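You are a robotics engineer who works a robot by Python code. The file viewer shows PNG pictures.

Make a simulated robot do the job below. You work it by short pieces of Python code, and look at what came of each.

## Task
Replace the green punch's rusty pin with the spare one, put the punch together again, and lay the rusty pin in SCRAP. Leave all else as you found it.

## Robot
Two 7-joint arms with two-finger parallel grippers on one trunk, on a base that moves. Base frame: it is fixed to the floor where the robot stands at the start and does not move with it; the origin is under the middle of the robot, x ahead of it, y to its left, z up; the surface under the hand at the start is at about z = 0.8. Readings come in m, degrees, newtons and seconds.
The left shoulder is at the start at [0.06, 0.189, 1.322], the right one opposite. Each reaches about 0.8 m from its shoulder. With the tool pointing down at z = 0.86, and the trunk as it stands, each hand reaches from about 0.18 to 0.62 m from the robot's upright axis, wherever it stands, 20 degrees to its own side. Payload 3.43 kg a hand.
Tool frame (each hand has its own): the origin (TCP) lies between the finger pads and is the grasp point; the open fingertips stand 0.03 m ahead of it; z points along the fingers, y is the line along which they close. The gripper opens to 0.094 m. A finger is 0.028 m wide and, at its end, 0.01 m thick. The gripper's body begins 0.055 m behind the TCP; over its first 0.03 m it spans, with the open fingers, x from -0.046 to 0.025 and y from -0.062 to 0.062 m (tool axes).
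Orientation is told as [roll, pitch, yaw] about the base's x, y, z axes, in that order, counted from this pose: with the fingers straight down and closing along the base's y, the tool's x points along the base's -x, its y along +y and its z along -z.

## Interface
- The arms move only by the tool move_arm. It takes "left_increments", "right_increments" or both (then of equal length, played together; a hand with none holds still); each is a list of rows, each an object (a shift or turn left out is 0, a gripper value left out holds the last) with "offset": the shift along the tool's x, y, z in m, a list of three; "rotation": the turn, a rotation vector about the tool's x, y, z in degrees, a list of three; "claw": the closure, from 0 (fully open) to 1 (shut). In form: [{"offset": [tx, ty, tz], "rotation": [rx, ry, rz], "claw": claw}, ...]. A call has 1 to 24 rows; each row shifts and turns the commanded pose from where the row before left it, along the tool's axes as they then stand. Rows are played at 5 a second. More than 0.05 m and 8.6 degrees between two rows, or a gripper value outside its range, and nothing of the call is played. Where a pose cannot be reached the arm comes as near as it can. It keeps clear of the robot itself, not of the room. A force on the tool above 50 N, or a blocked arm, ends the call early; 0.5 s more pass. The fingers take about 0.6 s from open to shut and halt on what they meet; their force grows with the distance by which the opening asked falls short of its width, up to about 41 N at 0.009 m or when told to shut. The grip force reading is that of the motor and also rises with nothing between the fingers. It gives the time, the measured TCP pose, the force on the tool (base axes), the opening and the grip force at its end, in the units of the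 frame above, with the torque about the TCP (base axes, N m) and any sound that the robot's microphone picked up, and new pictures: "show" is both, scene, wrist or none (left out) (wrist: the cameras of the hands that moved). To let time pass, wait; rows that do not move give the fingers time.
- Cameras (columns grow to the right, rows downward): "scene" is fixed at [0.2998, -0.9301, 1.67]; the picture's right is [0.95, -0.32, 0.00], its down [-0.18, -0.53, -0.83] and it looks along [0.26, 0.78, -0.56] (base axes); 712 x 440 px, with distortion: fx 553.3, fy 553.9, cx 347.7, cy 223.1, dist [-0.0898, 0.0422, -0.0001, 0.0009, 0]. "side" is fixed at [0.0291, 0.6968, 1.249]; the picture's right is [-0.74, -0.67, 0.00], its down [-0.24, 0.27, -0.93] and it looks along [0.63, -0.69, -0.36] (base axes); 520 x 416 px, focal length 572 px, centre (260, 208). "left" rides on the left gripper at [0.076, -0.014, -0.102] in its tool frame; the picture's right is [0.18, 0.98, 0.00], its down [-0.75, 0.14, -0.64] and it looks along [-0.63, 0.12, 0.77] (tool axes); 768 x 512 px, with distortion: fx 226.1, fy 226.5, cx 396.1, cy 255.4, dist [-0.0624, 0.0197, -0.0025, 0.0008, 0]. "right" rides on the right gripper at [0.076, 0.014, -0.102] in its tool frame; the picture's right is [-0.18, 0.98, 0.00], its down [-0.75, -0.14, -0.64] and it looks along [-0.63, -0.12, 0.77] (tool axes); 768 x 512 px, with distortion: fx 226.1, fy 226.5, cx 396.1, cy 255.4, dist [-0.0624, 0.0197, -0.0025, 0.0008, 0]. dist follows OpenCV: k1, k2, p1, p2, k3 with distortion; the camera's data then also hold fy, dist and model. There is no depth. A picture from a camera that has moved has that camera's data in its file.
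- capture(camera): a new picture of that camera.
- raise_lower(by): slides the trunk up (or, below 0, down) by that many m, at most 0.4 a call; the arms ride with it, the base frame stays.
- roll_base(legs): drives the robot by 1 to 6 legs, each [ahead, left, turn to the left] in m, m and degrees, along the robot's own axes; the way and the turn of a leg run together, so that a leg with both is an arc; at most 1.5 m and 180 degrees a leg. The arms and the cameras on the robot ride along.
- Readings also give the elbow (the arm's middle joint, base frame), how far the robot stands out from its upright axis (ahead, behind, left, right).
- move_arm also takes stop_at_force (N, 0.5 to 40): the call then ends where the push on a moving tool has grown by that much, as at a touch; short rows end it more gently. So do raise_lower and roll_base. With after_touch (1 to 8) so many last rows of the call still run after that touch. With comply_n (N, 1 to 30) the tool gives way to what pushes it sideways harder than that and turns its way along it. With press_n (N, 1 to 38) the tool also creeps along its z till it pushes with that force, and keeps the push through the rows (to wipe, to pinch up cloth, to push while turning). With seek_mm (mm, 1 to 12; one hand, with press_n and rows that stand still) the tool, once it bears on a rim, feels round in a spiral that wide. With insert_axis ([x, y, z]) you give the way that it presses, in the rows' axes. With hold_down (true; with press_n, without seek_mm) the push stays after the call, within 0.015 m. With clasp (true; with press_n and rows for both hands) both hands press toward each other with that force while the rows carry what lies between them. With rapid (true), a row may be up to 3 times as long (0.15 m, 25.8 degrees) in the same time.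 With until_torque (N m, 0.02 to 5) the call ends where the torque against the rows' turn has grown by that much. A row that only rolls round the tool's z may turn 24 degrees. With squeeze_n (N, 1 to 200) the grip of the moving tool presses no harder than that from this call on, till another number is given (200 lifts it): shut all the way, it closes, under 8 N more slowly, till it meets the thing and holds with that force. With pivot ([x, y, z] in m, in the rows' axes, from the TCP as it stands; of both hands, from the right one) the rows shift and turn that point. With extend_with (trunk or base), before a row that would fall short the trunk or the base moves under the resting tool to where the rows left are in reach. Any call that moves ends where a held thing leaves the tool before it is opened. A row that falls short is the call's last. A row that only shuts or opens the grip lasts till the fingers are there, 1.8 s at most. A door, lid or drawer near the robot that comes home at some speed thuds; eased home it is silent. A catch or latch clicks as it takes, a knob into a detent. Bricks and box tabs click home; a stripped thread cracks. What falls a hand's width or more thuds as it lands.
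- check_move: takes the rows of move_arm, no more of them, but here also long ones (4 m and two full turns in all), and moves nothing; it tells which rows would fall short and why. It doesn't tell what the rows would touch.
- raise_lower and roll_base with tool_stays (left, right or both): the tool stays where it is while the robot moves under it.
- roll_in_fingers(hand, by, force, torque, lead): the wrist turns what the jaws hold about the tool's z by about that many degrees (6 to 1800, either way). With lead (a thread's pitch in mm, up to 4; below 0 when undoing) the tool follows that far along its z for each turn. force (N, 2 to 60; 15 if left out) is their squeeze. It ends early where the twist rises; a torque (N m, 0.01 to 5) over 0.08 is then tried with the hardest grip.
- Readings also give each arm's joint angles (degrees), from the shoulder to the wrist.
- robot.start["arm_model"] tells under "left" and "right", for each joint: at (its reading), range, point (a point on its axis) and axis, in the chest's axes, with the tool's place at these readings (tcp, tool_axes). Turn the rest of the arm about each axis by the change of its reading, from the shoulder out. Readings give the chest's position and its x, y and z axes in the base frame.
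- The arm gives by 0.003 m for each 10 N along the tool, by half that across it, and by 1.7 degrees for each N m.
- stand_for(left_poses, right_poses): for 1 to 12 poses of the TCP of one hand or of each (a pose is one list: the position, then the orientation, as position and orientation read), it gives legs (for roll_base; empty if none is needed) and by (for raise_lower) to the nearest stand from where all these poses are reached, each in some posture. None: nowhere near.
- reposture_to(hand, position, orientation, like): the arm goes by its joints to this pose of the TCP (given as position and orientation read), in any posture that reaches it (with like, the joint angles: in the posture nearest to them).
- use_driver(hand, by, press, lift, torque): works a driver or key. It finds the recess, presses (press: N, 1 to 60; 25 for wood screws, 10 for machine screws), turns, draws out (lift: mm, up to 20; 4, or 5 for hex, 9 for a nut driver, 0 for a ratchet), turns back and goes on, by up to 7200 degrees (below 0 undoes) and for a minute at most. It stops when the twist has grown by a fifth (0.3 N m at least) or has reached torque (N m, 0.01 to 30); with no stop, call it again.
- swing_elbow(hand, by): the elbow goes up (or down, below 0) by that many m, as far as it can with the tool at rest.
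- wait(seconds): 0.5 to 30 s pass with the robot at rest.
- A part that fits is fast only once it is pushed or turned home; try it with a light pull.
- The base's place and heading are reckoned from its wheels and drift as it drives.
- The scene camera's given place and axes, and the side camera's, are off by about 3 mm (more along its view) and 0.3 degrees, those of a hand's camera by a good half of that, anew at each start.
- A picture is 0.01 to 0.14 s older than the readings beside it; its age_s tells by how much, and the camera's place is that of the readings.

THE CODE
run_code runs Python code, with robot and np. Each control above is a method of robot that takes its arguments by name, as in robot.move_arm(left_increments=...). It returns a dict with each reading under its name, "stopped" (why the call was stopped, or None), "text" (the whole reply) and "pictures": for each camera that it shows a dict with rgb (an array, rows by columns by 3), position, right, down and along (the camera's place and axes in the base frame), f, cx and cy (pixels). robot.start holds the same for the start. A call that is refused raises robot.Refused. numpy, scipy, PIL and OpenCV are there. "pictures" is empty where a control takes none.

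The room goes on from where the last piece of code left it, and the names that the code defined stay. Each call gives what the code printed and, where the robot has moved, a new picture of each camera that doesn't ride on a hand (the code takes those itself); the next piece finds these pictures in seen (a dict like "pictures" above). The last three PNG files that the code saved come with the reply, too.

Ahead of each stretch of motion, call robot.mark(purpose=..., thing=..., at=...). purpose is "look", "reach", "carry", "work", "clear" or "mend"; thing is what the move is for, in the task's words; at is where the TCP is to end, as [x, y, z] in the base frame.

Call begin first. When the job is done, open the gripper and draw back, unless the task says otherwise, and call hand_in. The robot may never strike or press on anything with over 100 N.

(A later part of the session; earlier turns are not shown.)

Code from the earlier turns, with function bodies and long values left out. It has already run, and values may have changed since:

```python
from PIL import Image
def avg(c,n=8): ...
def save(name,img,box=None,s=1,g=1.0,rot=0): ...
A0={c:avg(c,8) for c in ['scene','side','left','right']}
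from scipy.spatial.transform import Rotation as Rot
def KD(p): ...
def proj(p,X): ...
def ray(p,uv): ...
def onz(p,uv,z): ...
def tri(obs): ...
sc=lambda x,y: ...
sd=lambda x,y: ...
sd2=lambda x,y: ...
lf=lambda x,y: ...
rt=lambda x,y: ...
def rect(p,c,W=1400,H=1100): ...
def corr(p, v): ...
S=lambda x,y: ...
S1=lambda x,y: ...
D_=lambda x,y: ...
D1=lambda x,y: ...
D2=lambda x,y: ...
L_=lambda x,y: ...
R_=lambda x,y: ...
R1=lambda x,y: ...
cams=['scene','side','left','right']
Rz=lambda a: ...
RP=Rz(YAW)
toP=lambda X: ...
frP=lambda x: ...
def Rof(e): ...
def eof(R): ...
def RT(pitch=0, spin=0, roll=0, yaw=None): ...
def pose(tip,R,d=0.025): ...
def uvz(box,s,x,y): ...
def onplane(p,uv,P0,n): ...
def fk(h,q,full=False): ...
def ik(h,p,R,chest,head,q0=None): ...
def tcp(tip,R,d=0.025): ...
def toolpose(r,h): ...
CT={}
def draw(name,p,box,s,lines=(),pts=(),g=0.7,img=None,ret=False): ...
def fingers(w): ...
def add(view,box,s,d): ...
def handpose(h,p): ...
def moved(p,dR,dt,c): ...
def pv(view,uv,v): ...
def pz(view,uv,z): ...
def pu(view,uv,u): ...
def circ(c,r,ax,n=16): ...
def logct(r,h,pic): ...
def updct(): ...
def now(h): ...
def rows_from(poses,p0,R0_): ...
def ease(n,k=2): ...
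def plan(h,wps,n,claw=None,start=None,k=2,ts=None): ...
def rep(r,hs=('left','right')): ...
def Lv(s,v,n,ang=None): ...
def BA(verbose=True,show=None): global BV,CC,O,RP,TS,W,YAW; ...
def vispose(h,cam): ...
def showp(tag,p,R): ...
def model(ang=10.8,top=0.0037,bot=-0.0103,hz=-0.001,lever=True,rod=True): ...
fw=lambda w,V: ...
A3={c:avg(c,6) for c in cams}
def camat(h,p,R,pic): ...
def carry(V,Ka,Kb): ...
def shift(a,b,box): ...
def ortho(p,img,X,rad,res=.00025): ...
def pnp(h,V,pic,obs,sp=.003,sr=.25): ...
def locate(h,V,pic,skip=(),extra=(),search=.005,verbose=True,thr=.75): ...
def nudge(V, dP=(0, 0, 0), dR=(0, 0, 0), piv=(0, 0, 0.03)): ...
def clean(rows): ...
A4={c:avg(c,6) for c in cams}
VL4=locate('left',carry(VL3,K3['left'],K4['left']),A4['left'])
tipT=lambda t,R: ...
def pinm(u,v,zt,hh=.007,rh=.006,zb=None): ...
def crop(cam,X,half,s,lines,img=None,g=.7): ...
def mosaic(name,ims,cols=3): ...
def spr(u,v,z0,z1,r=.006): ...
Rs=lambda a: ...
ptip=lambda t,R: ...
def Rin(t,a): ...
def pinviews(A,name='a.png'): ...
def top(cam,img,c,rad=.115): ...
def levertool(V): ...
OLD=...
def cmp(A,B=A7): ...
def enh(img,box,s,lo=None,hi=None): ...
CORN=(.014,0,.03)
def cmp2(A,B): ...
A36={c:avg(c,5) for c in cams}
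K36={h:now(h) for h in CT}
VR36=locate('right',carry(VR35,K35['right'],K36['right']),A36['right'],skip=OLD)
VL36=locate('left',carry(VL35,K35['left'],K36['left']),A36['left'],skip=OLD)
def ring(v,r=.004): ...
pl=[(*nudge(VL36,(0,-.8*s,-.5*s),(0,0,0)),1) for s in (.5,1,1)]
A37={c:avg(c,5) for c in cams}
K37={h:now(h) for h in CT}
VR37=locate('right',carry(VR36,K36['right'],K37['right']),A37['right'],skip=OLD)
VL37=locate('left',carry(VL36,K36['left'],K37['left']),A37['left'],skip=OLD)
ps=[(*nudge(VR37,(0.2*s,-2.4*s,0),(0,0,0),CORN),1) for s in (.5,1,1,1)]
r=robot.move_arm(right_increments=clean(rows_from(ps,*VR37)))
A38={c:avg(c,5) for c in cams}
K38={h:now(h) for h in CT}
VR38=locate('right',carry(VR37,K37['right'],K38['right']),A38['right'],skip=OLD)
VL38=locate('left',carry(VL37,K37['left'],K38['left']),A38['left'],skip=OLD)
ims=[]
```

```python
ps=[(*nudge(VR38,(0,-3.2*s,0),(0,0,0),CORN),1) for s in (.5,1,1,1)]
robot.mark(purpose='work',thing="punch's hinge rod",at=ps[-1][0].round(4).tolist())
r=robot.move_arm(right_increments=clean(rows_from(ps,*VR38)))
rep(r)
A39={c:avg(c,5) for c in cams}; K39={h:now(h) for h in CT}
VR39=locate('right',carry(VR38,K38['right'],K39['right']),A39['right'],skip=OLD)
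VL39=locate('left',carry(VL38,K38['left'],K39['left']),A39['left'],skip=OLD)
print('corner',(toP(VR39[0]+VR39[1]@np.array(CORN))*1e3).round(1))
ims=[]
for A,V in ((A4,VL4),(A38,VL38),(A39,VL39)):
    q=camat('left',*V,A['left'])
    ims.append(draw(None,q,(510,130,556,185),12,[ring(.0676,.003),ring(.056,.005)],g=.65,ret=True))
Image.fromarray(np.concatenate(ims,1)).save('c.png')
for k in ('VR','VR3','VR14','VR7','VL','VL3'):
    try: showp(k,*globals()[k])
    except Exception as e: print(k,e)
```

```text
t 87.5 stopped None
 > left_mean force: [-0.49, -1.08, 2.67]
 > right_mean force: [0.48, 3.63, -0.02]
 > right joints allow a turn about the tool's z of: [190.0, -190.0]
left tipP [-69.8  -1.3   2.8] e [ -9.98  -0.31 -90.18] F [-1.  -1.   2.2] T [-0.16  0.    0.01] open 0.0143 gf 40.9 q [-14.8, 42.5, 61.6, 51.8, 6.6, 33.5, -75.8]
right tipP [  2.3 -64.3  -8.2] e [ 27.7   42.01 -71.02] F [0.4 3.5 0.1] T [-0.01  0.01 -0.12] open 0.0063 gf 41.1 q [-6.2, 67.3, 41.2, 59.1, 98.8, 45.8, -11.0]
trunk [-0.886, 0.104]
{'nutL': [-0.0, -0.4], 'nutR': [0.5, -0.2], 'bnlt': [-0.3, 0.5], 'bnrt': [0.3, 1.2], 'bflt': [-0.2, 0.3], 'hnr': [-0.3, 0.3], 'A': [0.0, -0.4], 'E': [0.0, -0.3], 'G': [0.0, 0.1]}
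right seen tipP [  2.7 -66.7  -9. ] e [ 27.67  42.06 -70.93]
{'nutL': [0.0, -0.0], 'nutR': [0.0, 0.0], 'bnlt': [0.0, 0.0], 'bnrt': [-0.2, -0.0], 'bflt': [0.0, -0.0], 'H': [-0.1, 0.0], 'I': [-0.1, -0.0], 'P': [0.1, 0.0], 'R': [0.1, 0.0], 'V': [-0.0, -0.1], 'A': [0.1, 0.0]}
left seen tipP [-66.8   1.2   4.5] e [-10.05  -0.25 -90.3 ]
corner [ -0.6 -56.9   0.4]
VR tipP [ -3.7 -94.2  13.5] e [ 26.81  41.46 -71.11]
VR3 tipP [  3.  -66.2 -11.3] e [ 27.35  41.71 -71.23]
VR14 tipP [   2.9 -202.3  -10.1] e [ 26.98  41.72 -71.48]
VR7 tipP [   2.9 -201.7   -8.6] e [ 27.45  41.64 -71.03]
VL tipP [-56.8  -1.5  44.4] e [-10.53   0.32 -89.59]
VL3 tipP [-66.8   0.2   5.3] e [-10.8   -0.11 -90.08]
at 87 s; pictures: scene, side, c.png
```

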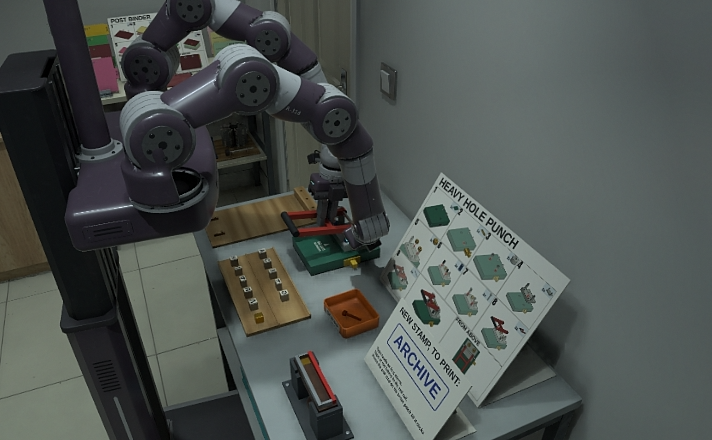

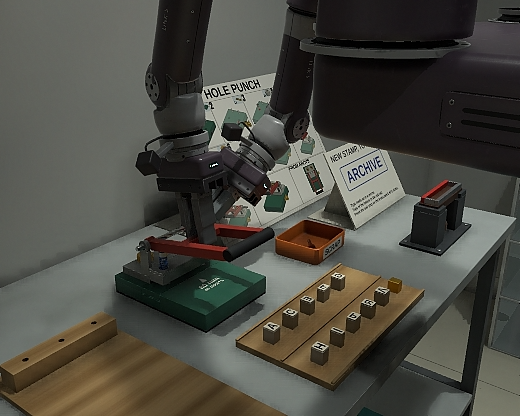

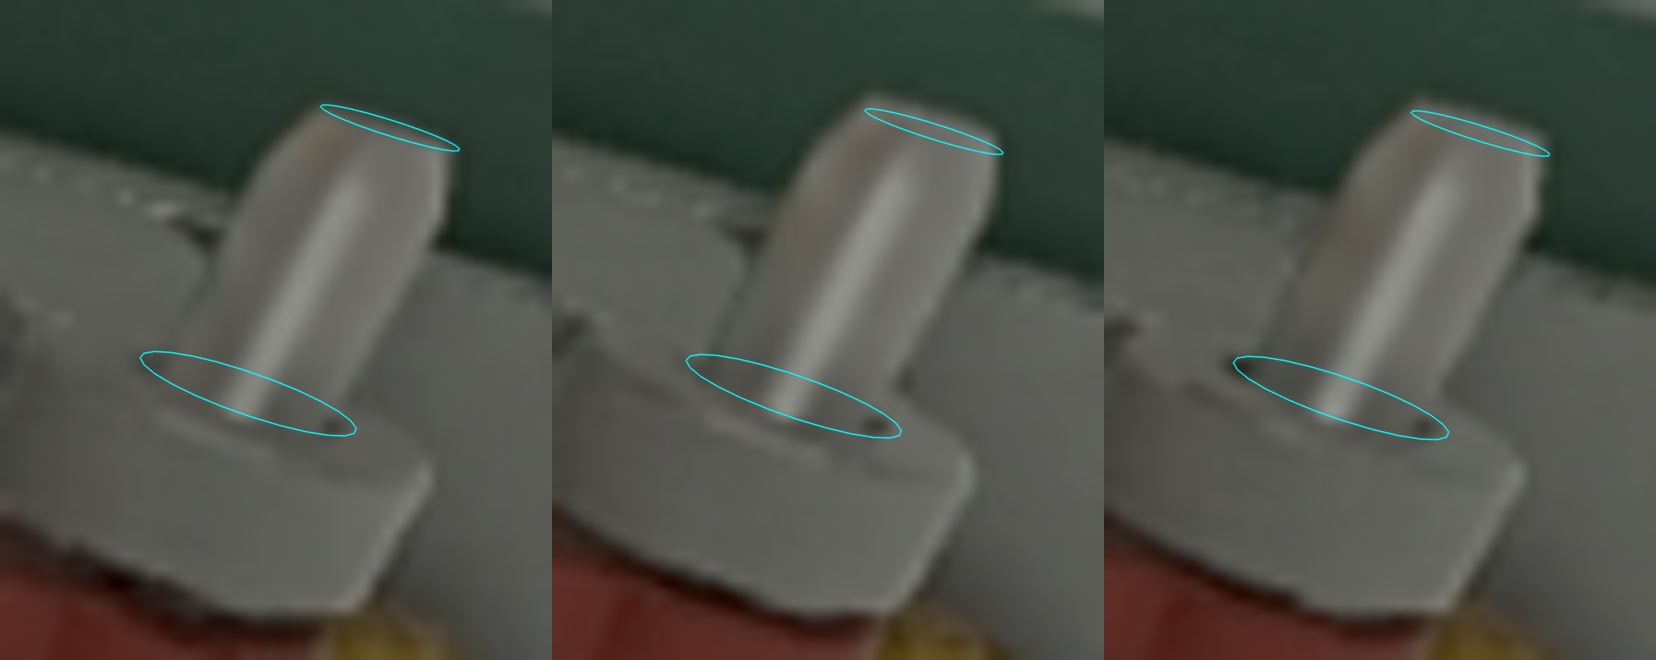

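```python
Rr=VR39[1]; Rl=VL39[1]
Rr2=Rot.from_rotvec(RP@np.radians([-15,0,0])).as_matrix()@Rr
wr=[tipT((-.004,-.095,.014),Rr),tipT((-.03,-.145,.075),Rot.from_rotvec(RP@np.radians([-6,0,0])).as_matrix()@Rr),tipT((-.06,-.19,.125),Rr2)]
wl=[tipT((-.060,.002,.045),Rl),tipT((-.060,.015,.09),Rl),tipT((-.068,.04,.135),Rl)]
n=9
rr=plan('right',wr,n,claw=[.8,.8,.75,.55,.3,.1,0,0,0],start=VR39,k=3)
rl=plan('left',wl,n,claw=[.72,.72,.7,.55,.3,.1,0,0,0],start=VL39,k=3)
z=lambda c:{'offset':[0,0,0],'rotation':[0,0,0],'claw':c}
rr=clean([z(.8),z(.8),z(.8)]+rr); rl=clean([z(.72),z(.72),z(.72)]+rl)
print((Rr2[:,2]@RP).round(2))
ck=robot.check_move(right_increments=rr,left_increments=rl)['text']; print(ck[:600])
if 'every row is in reach' in ck and 'short' not in ck:
    robot.mark(purpose='clear',thing='green punch',at=wr[-1][0].round(4).tolist())
    r=robot.move_arm(right_increments=rr,left_increments=rl)
    rep(r)
    A40={c:avg(c,5) for c in cams}; K40={h:now(h) for h in CT}
    draw('a.png',A40['right'],(0,0,768,512),2); draw('b.png',A40['left'],(0,0,768,512),2)
```

```text
right rows 9 max step 0.0327 3.59
left rows 9 max step 0.0237 0.0
[ 0.25  0.52 -0.82]
every row is in reach
t 90.6 stopped None
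 > left joints allow a turn about the tool's z of: [90.0, -250.0]
 > right joints allow a turn about the tool's z of: [200.0, -180.0]
left tipP [-70.   36.3 134.3] e [ -9.82   0.1  -90.08] F [ 0.4 -0.1  0.1] T [0.02 0.03 0.01] open 0.0934 gf 0.0 q [-9.7, 16.4, 61.9, 69.1, 3.6, 42.3, -77.9]
right tipP [ -60.4 -191.7  124. ] e [ 22.09  27.89 -74.35] F [-1.1  1.1 -0.1] T [ 0.01 -0.01  0.02] open 0.0938 gf 0.1 q [8.1, 27.0, 47.5, 93.2, 84.1, 34.5, -14.1]
trunk [-0.886, 0.104]
at 91 s; pictures: scene, side, a.png, b.png
```

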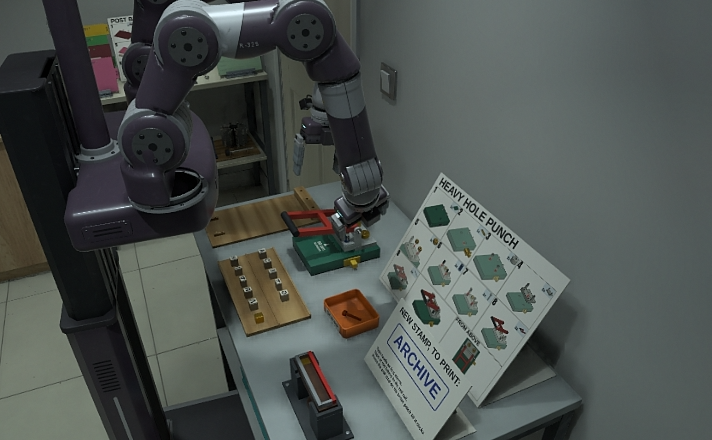

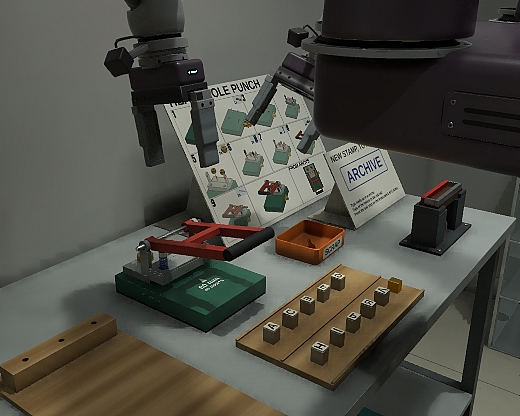

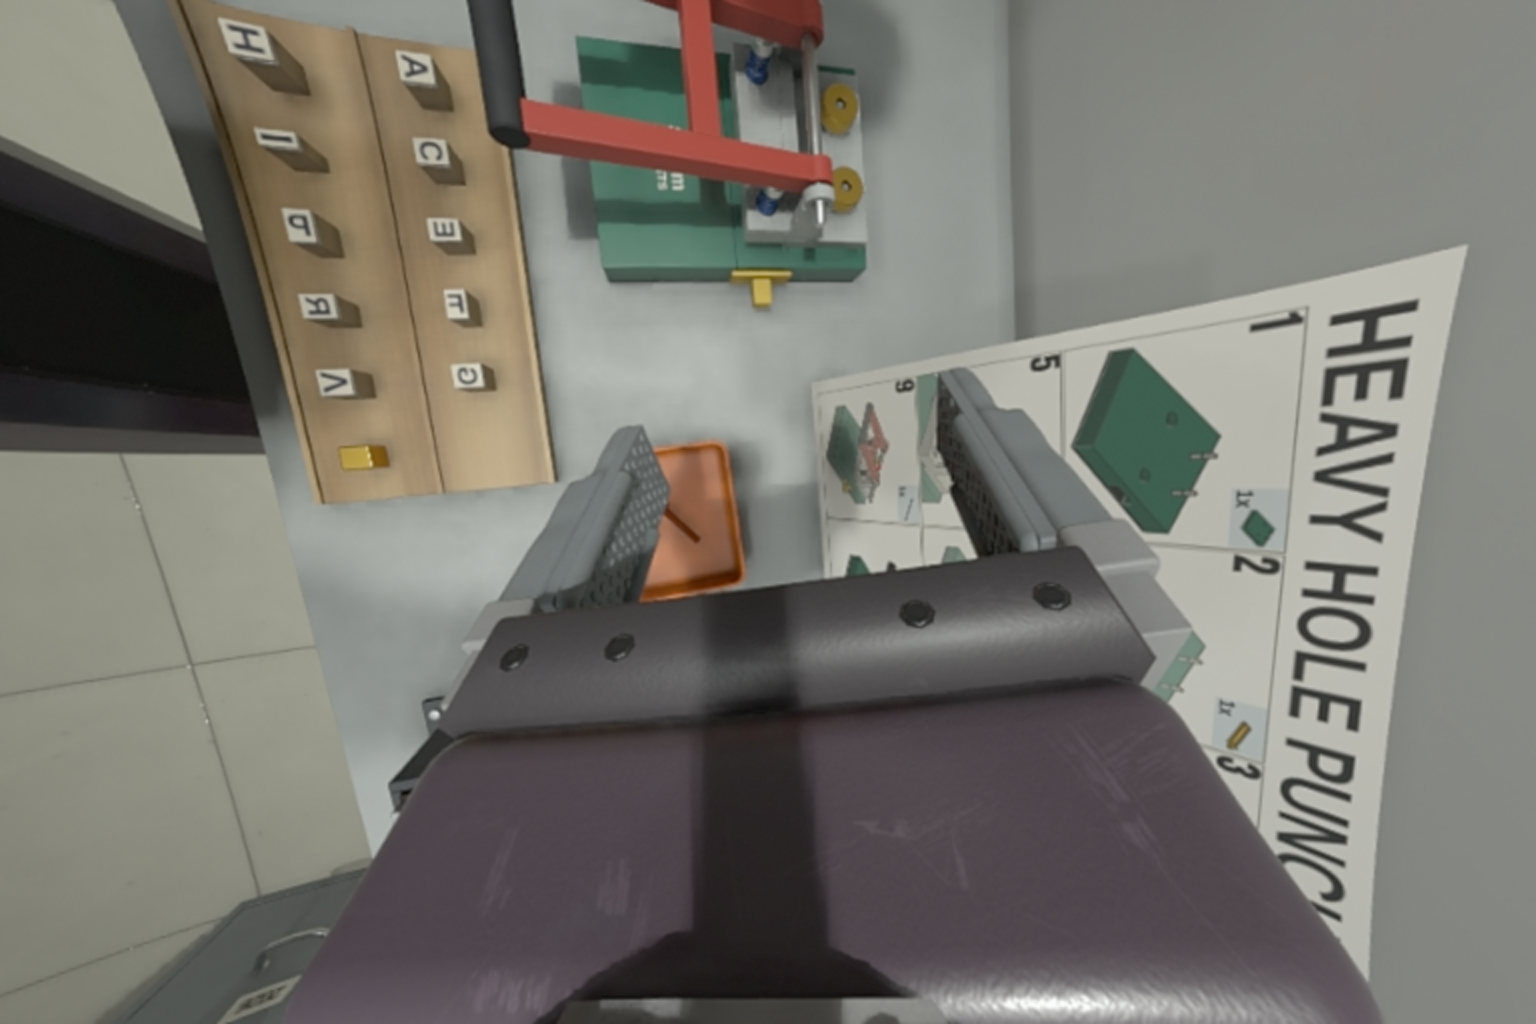

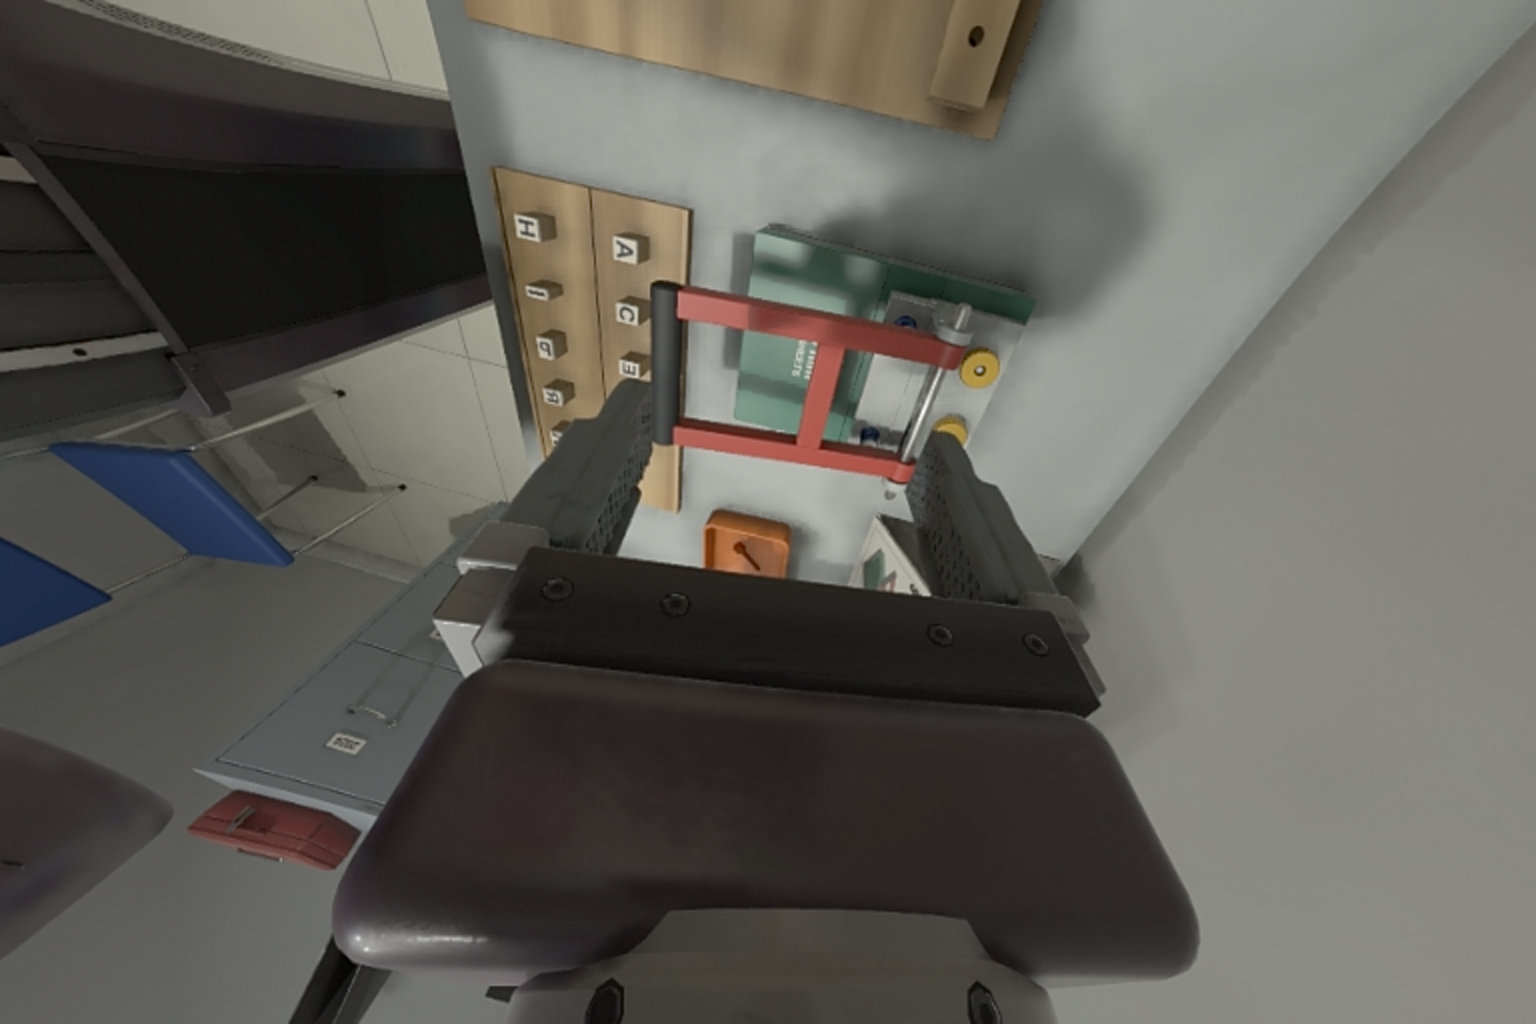

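```python
ims=[draw(None,X['side'],(105,200,285,340),4.6,[],g=.6,ret=True) for X in (A0,A40)]
Image.fromarray(np.concatenate(ims,1)).save('a.png')
ims=[draw(None,X['scene'],(190,150,600,440),2.1,[],g=.7,ret=True) for X in (A0,A40)]
top=np.concatenate(ims,1)
ims=[draw(None,X['side'],(0,60,520,416),1.65,[],g=.7,ret=True) for X in (A0,A40)]
bot=np.concatenate(ims,1); w=min(top.shape[1],bot.shape[1])
Image.fromarray(np.concatenate([top[:,:w],bot[:,:w]],0)).save('b.png')
draw('c.png',A40['right'],(340,0,450,160),7,g=.65)
```

```text
at 91 s; pictures: a.png, b.png, c.png
```

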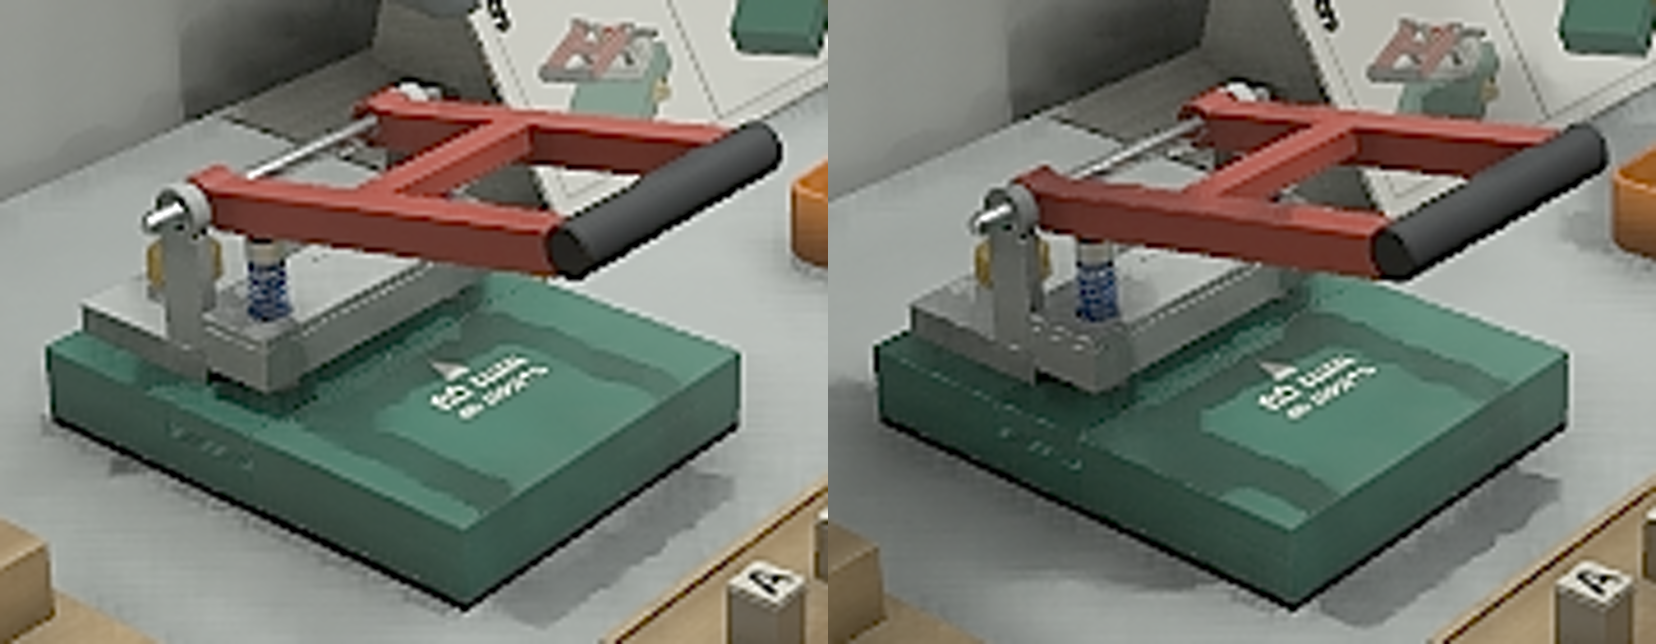

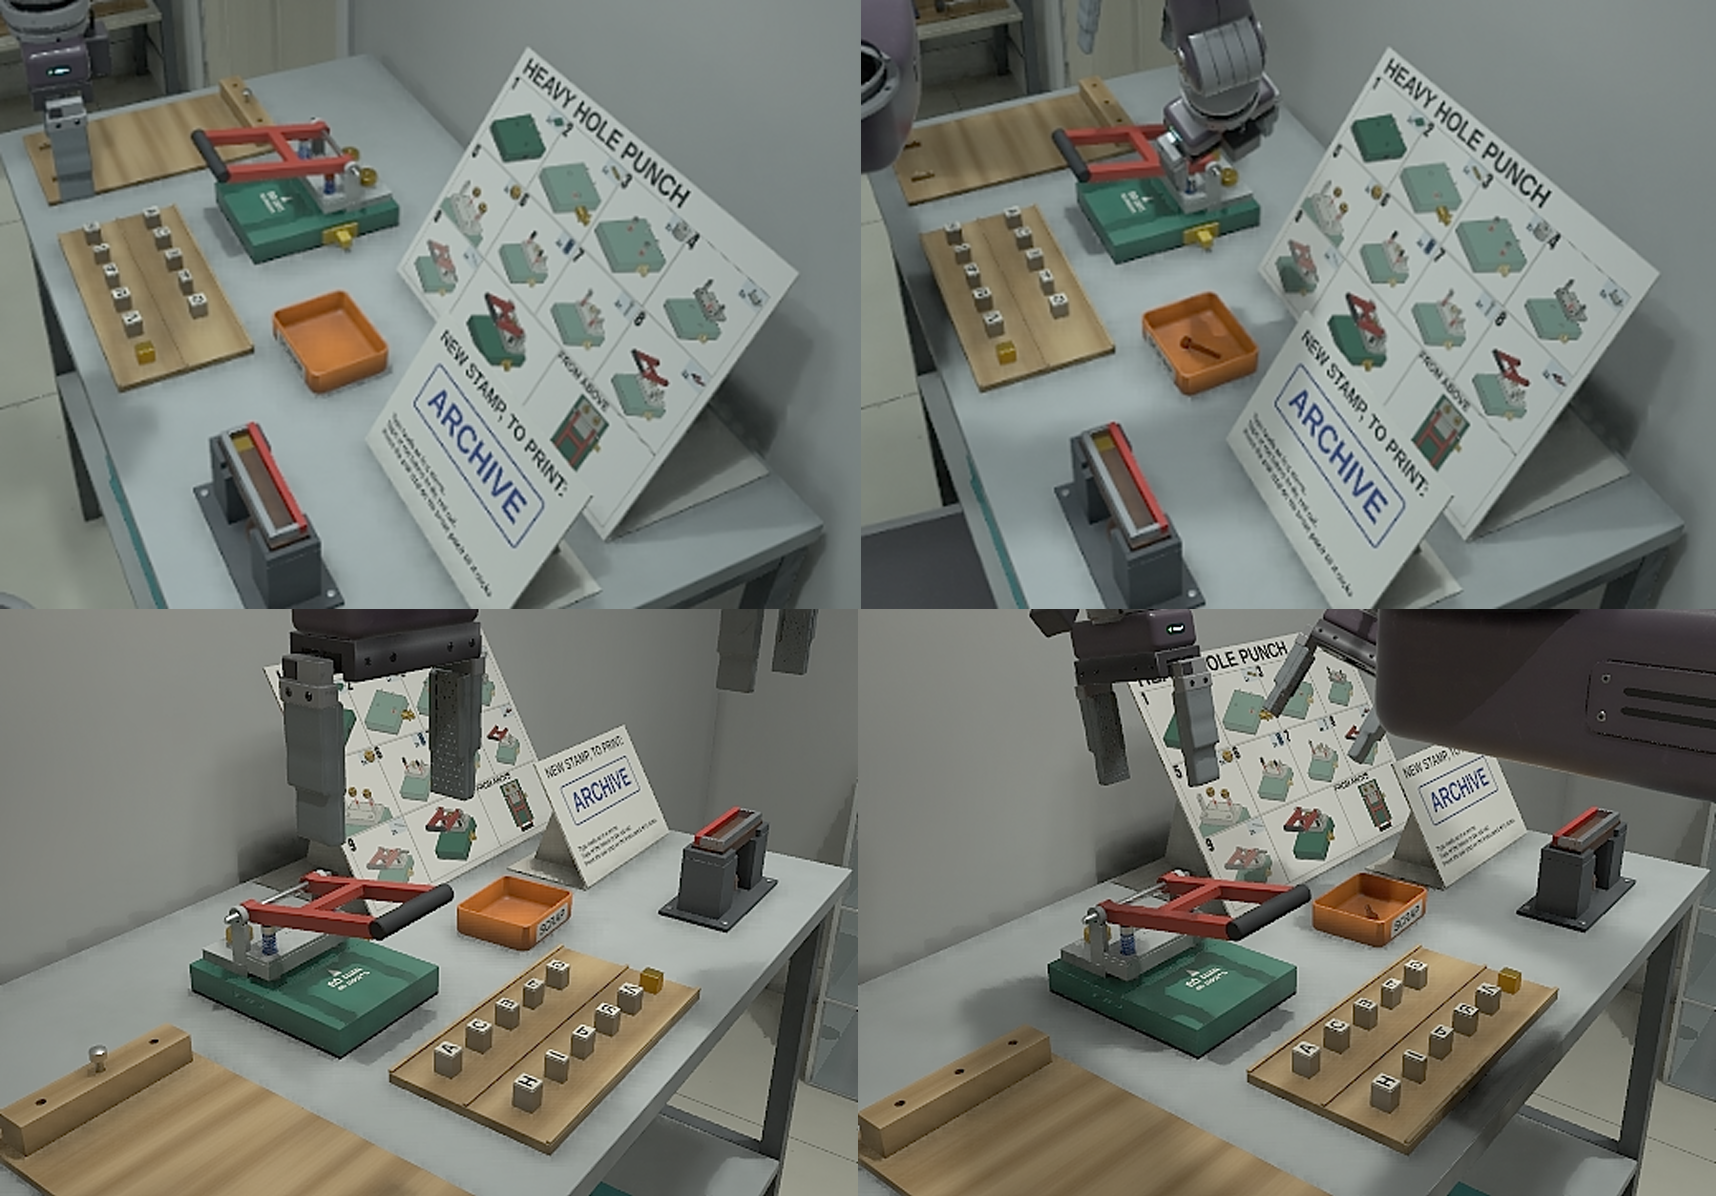

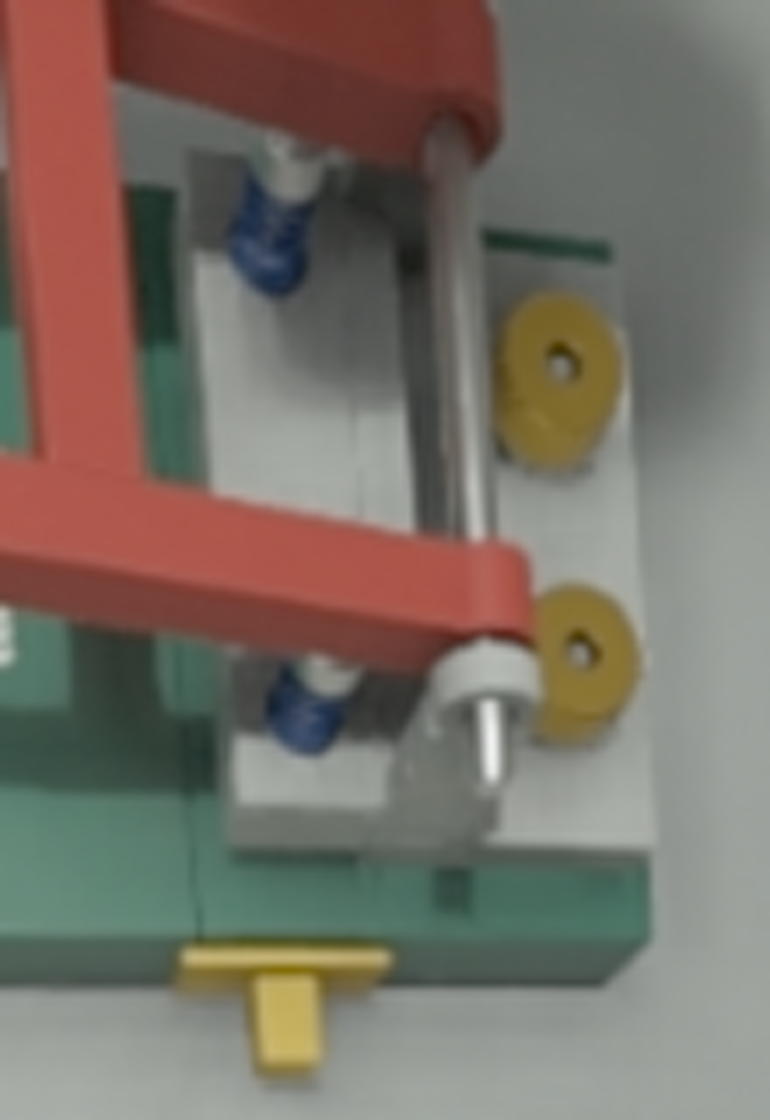

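Request:
hand_in()

```text
Handed in.
```

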